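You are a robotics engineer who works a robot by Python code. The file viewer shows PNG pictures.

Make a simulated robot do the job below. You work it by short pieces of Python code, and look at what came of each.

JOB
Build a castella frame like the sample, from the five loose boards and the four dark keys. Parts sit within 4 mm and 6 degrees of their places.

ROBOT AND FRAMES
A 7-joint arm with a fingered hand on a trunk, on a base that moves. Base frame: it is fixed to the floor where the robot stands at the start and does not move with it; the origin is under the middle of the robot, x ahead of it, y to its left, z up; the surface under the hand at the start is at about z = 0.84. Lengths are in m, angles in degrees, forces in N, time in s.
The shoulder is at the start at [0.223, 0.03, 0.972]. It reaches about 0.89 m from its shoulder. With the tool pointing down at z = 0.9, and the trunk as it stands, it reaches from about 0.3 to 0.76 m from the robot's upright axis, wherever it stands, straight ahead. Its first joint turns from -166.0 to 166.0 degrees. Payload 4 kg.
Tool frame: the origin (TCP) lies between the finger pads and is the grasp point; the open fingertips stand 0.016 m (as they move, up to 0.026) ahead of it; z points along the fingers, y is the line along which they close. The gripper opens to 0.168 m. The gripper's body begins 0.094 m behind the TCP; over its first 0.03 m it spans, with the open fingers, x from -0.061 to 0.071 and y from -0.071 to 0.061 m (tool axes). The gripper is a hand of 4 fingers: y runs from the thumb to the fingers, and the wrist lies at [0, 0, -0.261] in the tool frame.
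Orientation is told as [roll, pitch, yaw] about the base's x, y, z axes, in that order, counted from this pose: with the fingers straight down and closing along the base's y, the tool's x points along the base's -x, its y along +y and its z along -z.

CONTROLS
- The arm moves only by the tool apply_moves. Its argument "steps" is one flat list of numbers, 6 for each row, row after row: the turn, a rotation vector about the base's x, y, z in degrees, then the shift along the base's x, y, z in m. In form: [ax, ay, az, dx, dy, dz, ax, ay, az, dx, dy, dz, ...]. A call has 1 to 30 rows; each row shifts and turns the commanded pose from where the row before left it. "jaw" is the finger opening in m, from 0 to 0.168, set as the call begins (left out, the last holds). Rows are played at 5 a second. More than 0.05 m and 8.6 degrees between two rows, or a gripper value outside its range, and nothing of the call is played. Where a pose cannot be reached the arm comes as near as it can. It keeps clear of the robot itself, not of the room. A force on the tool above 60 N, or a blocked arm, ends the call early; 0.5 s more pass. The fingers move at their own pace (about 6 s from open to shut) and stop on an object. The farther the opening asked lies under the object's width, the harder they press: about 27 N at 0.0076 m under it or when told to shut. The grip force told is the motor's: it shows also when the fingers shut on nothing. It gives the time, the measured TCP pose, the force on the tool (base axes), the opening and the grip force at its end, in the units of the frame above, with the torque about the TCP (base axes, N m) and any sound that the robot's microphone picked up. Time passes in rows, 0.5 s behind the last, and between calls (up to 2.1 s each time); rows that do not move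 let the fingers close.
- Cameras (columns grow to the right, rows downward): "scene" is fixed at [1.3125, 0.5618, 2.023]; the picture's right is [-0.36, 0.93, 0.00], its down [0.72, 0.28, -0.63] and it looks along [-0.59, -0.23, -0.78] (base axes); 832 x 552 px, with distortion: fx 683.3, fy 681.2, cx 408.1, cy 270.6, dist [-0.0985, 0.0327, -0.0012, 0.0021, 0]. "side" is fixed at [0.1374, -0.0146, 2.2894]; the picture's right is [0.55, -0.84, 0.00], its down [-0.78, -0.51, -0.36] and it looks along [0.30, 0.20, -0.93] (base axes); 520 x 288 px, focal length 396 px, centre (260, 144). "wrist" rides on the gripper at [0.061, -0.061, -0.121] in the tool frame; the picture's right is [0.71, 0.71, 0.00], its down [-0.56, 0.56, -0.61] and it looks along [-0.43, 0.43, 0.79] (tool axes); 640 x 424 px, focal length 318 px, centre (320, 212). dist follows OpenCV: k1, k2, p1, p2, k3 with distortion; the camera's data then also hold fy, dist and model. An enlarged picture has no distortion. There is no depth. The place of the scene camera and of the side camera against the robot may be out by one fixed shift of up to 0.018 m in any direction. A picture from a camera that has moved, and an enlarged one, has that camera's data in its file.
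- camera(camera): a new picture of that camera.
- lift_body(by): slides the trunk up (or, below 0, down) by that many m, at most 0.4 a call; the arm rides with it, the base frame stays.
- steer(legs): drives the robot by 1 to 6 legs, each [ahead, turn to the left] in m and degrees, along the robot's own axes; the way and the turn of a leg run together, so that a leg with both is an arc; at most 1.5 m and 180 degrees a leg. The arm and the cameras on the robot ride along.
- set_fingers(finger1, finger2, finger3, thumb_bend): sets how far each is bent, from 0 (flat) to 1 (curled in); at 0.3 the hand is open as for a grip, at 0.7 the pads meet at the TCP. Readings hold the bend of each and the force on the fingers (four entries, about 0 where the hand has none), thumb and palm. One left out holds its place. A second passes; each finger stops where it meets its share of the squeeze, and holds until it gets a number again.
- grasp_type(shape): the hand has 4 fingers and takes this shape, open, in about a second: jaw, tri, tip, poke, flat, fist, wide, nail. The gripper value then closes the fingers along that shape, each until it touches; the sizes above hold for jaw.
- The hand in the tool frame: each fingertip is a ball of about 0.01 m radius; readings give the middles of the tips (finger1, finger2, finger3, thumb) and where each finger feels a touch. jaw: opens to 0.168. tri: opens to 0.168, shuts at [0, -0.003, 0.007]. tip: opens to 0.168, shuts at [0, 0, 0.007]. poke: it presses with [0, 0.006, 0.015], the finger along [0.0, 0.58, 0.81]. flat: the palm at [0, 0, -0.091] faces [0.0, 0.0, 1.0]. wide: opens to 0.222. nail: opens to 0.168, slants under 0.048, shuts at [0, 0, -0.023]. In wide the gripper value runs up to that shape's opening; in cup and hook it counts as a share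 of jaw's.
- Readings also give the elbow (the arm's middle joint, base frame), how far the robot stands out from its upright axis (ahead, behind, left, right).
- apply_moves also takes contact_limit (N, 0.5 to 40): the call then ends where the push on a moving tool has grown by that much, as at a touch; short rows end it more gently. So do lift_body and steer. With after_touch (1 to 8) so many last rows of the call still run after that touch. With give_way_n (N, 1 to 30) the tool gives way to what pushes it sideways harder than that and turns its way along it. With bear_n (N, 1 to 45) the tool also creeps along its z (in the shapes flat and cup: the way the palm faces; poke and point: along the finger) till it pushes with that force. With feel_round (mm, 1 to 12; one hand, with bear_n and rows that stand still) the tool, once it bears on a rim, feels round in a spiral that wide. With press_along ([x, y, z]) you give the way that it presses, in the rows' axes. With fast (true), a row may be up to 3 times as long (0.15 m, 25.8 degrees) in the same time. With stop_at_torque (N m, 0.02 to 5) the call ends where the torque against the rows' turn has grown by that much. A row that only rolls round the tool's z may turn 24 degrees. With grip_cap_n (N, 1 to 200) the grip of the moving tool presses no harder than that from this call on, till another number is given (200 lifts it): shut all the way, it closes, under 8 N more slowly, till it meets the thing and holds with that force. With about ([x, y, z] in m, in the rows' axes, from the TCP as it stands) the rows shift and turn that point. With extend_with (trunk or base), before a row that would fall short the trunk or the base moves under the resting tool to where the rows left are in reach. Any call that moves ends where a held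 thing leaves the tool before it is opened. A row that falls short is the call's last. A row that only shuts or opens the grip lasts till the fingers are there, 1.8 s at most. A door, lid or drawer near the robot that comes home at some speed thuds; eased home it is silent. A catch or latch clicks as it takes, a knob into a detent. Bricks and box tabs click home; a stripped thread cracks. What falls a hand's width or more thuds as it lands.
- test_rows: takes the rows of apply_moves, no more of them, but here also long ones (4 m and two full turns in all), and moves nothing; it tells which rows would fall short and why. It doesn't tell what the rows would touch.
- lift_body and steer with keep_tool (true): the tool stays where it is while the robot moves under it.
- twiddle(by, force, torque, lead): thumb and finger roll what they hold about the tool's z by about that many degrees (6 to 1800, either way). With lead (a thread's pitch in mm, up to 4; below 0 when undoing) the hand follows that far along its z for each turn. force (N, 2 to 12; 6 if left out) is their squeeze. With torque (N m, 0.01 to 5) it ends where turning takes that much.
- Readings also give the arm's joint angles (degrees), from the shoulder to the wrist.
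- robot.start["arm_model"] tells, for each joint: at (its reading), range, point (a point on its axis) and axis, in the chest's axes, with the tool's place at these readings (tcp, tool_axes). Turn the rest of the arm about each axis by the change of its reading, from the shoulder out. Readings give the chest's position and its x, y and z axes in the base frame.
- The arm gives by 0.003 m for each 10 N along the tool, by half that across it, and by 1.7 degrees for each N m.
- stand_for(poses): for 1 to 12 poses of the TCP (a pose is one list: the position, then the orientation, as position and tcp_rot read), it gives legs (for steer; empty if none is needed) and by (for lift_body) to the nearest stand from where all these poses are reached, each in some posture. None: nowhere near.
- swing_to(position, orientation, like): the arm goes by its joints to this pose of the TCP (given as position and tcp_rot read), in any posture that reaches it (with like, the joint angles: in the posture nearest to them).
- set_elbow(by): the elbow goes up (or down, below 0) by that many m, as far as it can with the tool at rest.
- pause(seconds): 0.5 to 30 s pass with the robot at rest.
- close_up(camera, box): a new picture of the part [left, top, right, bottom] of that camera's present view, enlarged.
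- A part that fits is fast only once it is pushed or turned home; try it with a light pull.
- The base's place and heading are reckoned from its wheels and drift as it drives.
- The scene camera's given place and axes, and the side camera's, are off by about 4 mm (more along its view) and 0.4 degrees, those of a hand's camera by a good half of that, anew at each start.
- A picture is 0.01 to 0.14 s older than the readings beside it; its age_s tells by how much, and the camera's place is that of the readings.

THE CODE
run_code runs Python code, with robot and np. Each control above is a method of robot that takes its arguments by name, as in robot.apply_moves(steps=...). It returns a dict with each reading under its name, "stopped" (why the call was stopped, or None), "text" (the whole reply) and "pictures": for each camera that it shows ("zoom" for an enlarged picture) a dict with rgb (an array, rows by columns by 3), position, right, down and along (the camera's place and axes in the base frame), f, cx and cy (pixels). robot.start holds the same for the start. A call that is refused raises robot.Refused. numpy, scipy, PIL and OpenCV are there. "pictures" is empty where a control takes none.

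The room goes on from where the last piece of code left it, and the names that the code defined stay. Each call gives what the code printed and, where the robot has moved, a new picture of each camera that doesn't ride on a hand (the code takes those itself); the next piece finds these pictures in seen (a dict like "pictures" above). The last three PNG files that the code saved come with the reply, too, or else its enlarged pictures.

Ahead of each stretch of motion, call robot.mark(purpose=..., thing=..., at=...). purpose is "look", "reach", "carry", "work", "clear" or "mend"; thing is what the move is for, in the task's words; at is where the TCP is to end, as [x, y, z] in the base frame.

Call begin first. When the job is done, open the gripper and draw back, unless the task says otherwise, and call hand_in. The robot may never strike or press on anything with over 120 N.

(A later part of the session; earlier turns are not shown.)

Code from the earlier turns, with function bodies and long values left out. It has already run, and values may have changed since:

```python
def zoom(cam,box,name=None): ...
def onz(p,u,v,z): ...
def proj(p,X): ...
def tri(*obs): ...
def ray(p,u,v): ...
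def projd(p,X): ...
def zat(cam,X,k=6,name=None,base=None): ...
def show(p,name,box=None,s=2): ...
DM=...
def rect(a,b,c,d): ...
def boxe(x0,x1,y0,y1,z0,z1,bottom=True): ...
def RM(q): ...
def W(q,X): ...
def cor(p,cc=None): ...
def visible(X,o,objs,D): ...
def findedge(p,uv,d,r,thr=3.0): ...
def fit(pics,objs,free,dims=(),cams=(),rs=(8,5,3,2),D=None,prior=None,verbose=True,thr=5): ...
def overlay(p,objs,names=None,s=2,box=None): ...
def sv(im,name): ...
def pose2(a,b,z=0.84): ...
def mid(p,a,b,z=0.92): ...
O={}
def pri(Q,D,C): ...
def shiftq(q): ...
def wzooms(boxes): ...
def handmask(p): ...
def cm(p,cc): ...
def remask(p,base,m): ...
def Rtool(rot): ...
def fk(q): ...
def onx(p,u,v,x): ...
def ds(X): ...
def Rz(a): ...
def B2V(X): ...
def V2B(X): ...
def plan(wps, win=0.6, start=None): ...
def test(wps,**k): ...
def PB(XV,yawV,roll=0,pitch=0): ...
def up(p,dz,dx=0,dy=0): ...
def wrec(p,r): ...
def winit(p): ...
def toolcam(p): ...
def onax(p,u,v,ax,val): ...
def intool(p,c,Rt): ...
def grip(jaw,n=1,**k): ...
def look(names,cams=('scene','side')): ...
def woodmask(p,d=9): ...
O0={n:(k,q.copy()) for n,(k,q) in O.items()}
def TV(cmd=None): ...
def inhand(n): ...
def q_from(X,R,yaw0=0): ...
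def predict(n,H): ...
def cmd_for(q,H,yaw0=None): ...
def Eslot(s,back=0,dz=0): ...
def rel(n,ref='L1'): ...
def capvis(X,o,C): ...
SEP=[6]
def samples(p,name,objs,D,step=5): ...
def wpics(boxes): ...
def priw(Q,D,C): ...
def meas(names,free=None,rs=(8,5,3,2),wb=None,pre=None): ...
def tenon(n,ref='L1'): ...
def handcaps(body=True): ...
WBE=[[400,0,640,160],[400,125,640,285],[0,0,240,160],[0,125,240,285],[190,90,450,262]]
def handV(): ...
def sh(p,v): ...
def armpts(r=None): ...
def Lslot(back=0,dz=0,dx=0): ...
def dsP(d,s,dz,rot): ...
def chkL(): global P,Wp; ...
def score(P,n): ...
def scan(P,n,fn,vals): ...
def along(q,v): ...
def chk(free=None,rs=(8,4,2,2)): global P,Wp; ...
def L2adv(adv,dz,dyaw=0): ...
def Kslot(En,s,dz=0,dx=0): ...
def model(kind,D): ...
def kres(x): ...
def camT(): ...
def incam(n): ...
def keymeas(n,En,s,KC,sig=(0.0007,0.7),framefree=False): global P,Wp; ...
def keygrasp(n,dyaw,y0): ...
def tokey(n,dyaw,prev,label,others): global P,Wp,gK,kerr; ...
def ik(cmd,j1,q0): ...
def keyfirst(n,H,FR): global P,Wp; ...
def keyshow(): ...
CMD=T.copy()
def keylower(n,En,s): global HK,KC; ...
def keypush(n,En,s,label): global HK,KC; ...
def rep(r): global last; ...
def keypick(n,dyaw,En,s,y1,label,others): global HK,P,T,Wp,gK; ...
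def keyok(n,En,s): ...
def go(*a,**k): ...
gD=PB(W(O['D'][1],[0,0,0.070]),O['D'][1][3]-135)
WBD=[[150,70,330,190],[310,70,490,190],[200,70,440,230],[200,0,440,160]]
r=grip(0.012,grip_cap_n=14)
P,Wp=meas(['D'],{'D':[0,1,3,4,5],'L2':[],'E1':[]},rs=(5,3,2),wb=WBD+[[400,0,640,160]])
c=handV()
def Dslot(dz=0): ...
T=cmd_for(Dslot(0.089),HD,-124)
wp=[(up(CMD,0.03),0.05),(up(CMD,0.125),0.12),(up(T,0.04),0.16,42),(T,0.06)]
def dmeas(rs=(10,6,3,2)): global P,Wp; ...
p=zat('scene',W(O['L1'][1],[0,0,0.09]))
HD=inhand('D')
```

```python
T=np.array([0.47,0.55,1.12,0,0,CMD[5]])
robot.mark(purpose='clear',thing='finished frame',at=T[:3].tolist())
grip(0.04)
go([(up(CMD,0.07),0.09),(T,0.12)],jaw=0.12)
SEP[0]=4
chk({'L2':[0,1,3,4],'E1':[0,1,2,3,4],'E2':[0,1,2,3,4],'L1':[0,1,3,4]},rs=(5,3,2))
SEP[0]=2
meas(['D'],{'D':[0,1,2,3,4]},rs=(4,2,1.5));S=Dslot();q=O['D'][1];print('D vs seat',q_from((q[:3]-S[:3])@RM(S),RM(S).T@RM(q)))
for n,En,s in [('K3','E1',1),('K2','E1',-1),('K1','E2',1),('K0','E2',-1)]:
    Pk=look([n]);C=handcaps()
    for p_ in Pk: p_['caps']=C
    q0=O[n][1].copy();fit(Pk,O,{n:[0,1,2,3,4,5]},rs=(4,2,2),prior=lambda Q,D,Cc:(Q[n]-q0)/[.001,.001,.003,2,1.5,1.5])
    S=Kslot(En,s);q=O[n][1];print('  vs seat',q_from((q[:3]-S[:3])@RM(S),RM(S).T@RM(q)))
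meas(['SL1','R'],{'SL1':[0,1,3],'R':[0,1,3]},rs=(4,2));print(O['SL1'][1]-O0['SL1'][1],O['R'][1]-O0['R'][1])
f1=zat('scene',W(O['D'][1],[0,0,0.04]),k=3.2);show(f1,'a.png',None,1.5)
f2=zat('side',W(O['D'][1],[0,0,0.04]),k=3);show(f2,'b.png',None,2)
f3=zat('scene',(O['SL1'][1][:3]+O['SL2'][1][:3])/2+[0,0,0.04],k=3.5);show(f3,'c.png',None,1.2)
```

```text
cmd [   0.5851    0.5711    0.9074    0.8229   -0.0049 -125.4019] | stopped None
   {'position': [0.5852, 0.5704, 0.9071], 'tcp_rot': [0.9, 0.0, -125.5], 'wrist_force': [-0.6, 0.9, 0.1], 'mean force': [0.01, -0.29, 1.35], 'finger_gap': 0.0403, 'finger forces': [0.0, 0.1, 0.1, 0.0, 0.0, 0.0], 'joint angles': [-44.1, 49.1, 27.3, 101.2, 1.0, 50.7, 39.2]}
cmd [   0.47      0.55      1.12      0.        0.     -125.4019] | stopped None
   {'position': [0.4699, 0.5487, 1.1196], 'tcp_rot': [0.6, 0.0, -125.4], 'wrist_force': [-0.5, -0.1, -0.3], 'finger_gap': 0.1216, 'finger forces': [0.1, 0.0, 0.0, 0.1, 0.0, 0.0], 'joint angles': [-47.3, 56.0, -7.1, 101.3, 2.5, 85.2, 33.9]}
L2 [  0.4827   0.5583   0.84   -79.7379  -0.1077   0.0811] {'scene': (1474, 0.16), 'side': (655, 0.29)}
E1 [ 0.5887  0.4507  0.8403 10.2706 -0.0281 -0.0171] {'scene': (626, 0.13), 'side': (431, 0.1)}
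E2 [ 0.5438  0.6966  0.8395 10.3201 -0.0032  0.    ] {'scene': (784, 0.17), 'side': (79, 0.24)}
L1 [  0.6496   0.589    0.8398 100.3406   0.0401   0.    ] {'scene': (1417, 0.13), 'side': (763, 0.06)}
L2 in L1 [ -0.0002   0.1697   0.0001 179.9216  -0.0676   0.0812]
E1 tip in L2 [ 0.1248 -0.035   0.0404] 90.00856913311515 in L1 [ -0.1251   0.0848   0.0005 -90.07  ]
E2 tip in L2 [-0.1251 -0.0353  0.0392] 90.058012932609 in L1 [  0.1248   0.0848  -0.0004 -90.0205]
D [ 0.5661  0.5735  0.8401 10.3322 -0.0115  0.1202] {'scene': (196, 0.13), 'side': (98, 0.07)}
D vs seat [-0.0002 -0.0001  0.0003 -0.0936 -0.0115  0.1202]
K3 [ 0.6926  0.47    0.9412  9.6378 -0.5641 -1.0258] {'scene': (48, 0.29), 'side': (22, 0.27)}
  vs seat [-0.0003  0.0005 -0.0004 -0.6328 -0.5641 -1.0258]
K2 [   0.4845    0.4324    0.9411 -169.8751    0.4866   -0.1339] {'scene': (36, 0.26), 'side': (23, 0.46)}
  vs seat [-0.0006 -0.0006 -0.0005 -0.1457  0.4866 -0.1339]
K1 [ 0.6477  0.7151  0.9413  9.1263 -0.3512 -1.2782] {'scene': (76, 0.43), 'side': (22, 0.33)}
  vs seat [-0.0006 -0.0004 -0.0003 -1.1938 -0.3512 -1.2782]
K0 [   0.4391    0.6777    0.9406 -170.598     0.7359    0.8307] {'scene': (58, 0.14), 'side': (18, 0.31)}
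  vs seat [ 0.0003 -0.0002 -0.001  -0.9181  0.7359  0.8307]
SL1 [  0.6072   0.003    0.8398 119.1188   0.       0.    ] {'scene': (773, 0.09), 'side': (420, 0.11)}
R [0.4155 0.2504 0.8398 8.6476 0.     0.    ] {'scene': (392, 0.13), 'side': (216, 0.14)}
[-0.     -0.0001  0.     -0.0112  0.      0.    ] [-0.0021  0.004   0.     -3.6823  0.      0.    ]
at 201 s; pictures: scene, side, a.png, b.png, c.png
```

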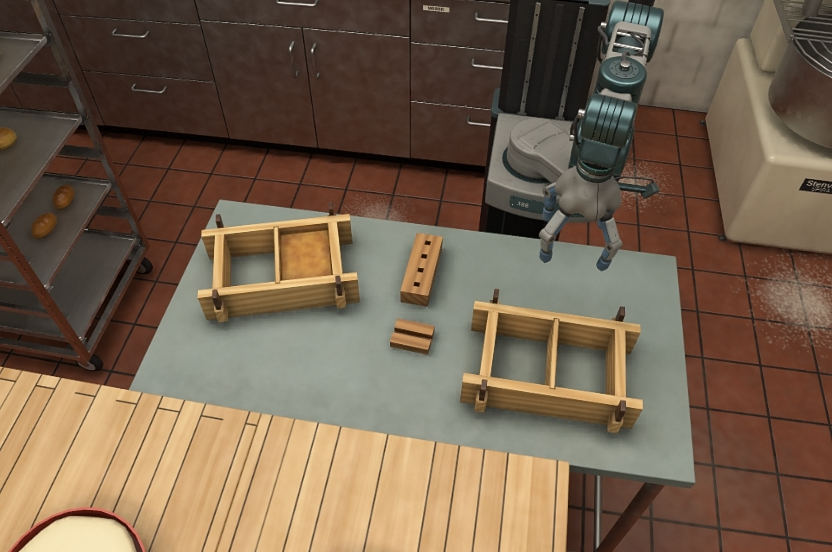

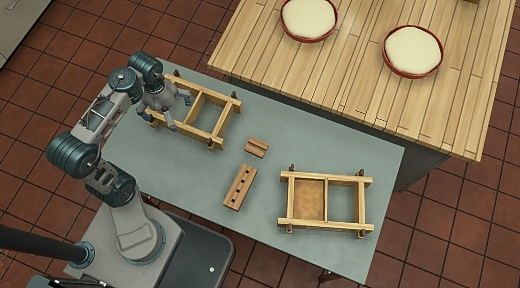

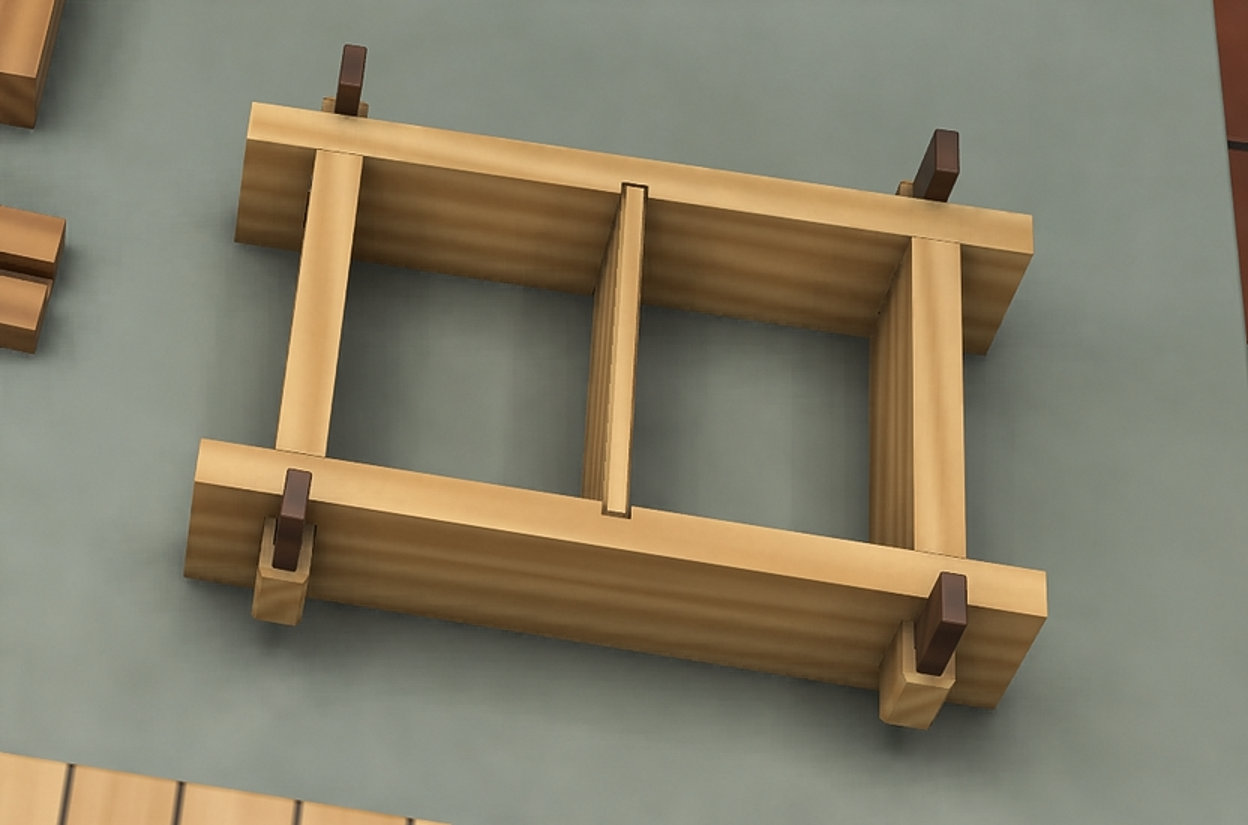

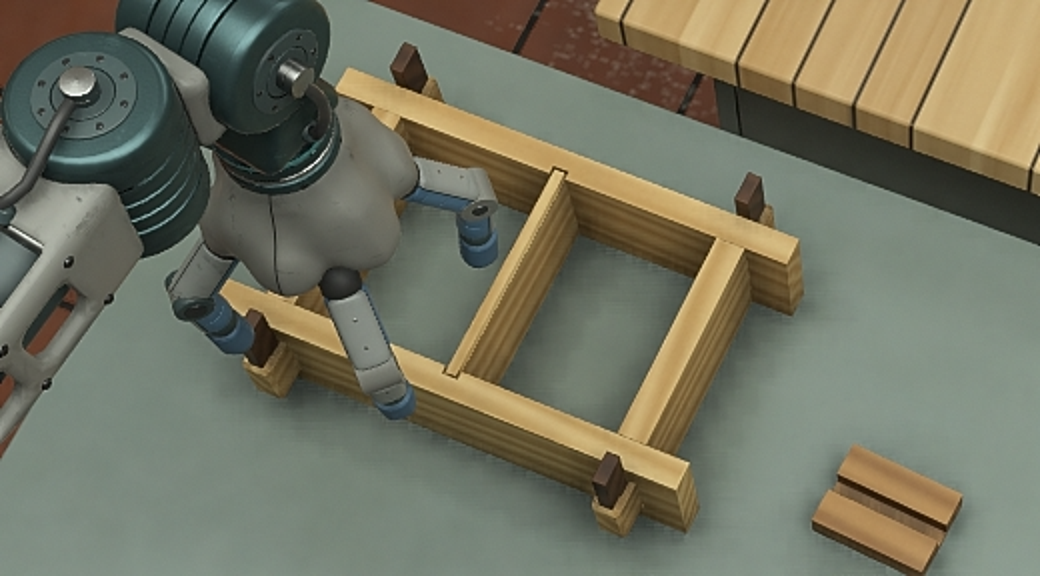

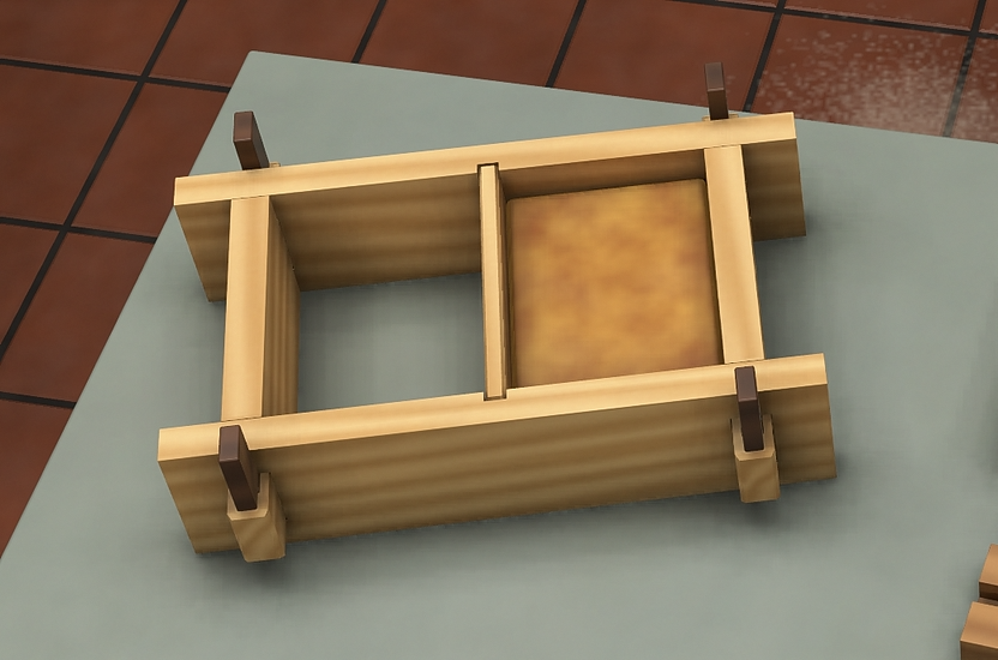

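Request:
hand_in()

```text
Handed in.
```

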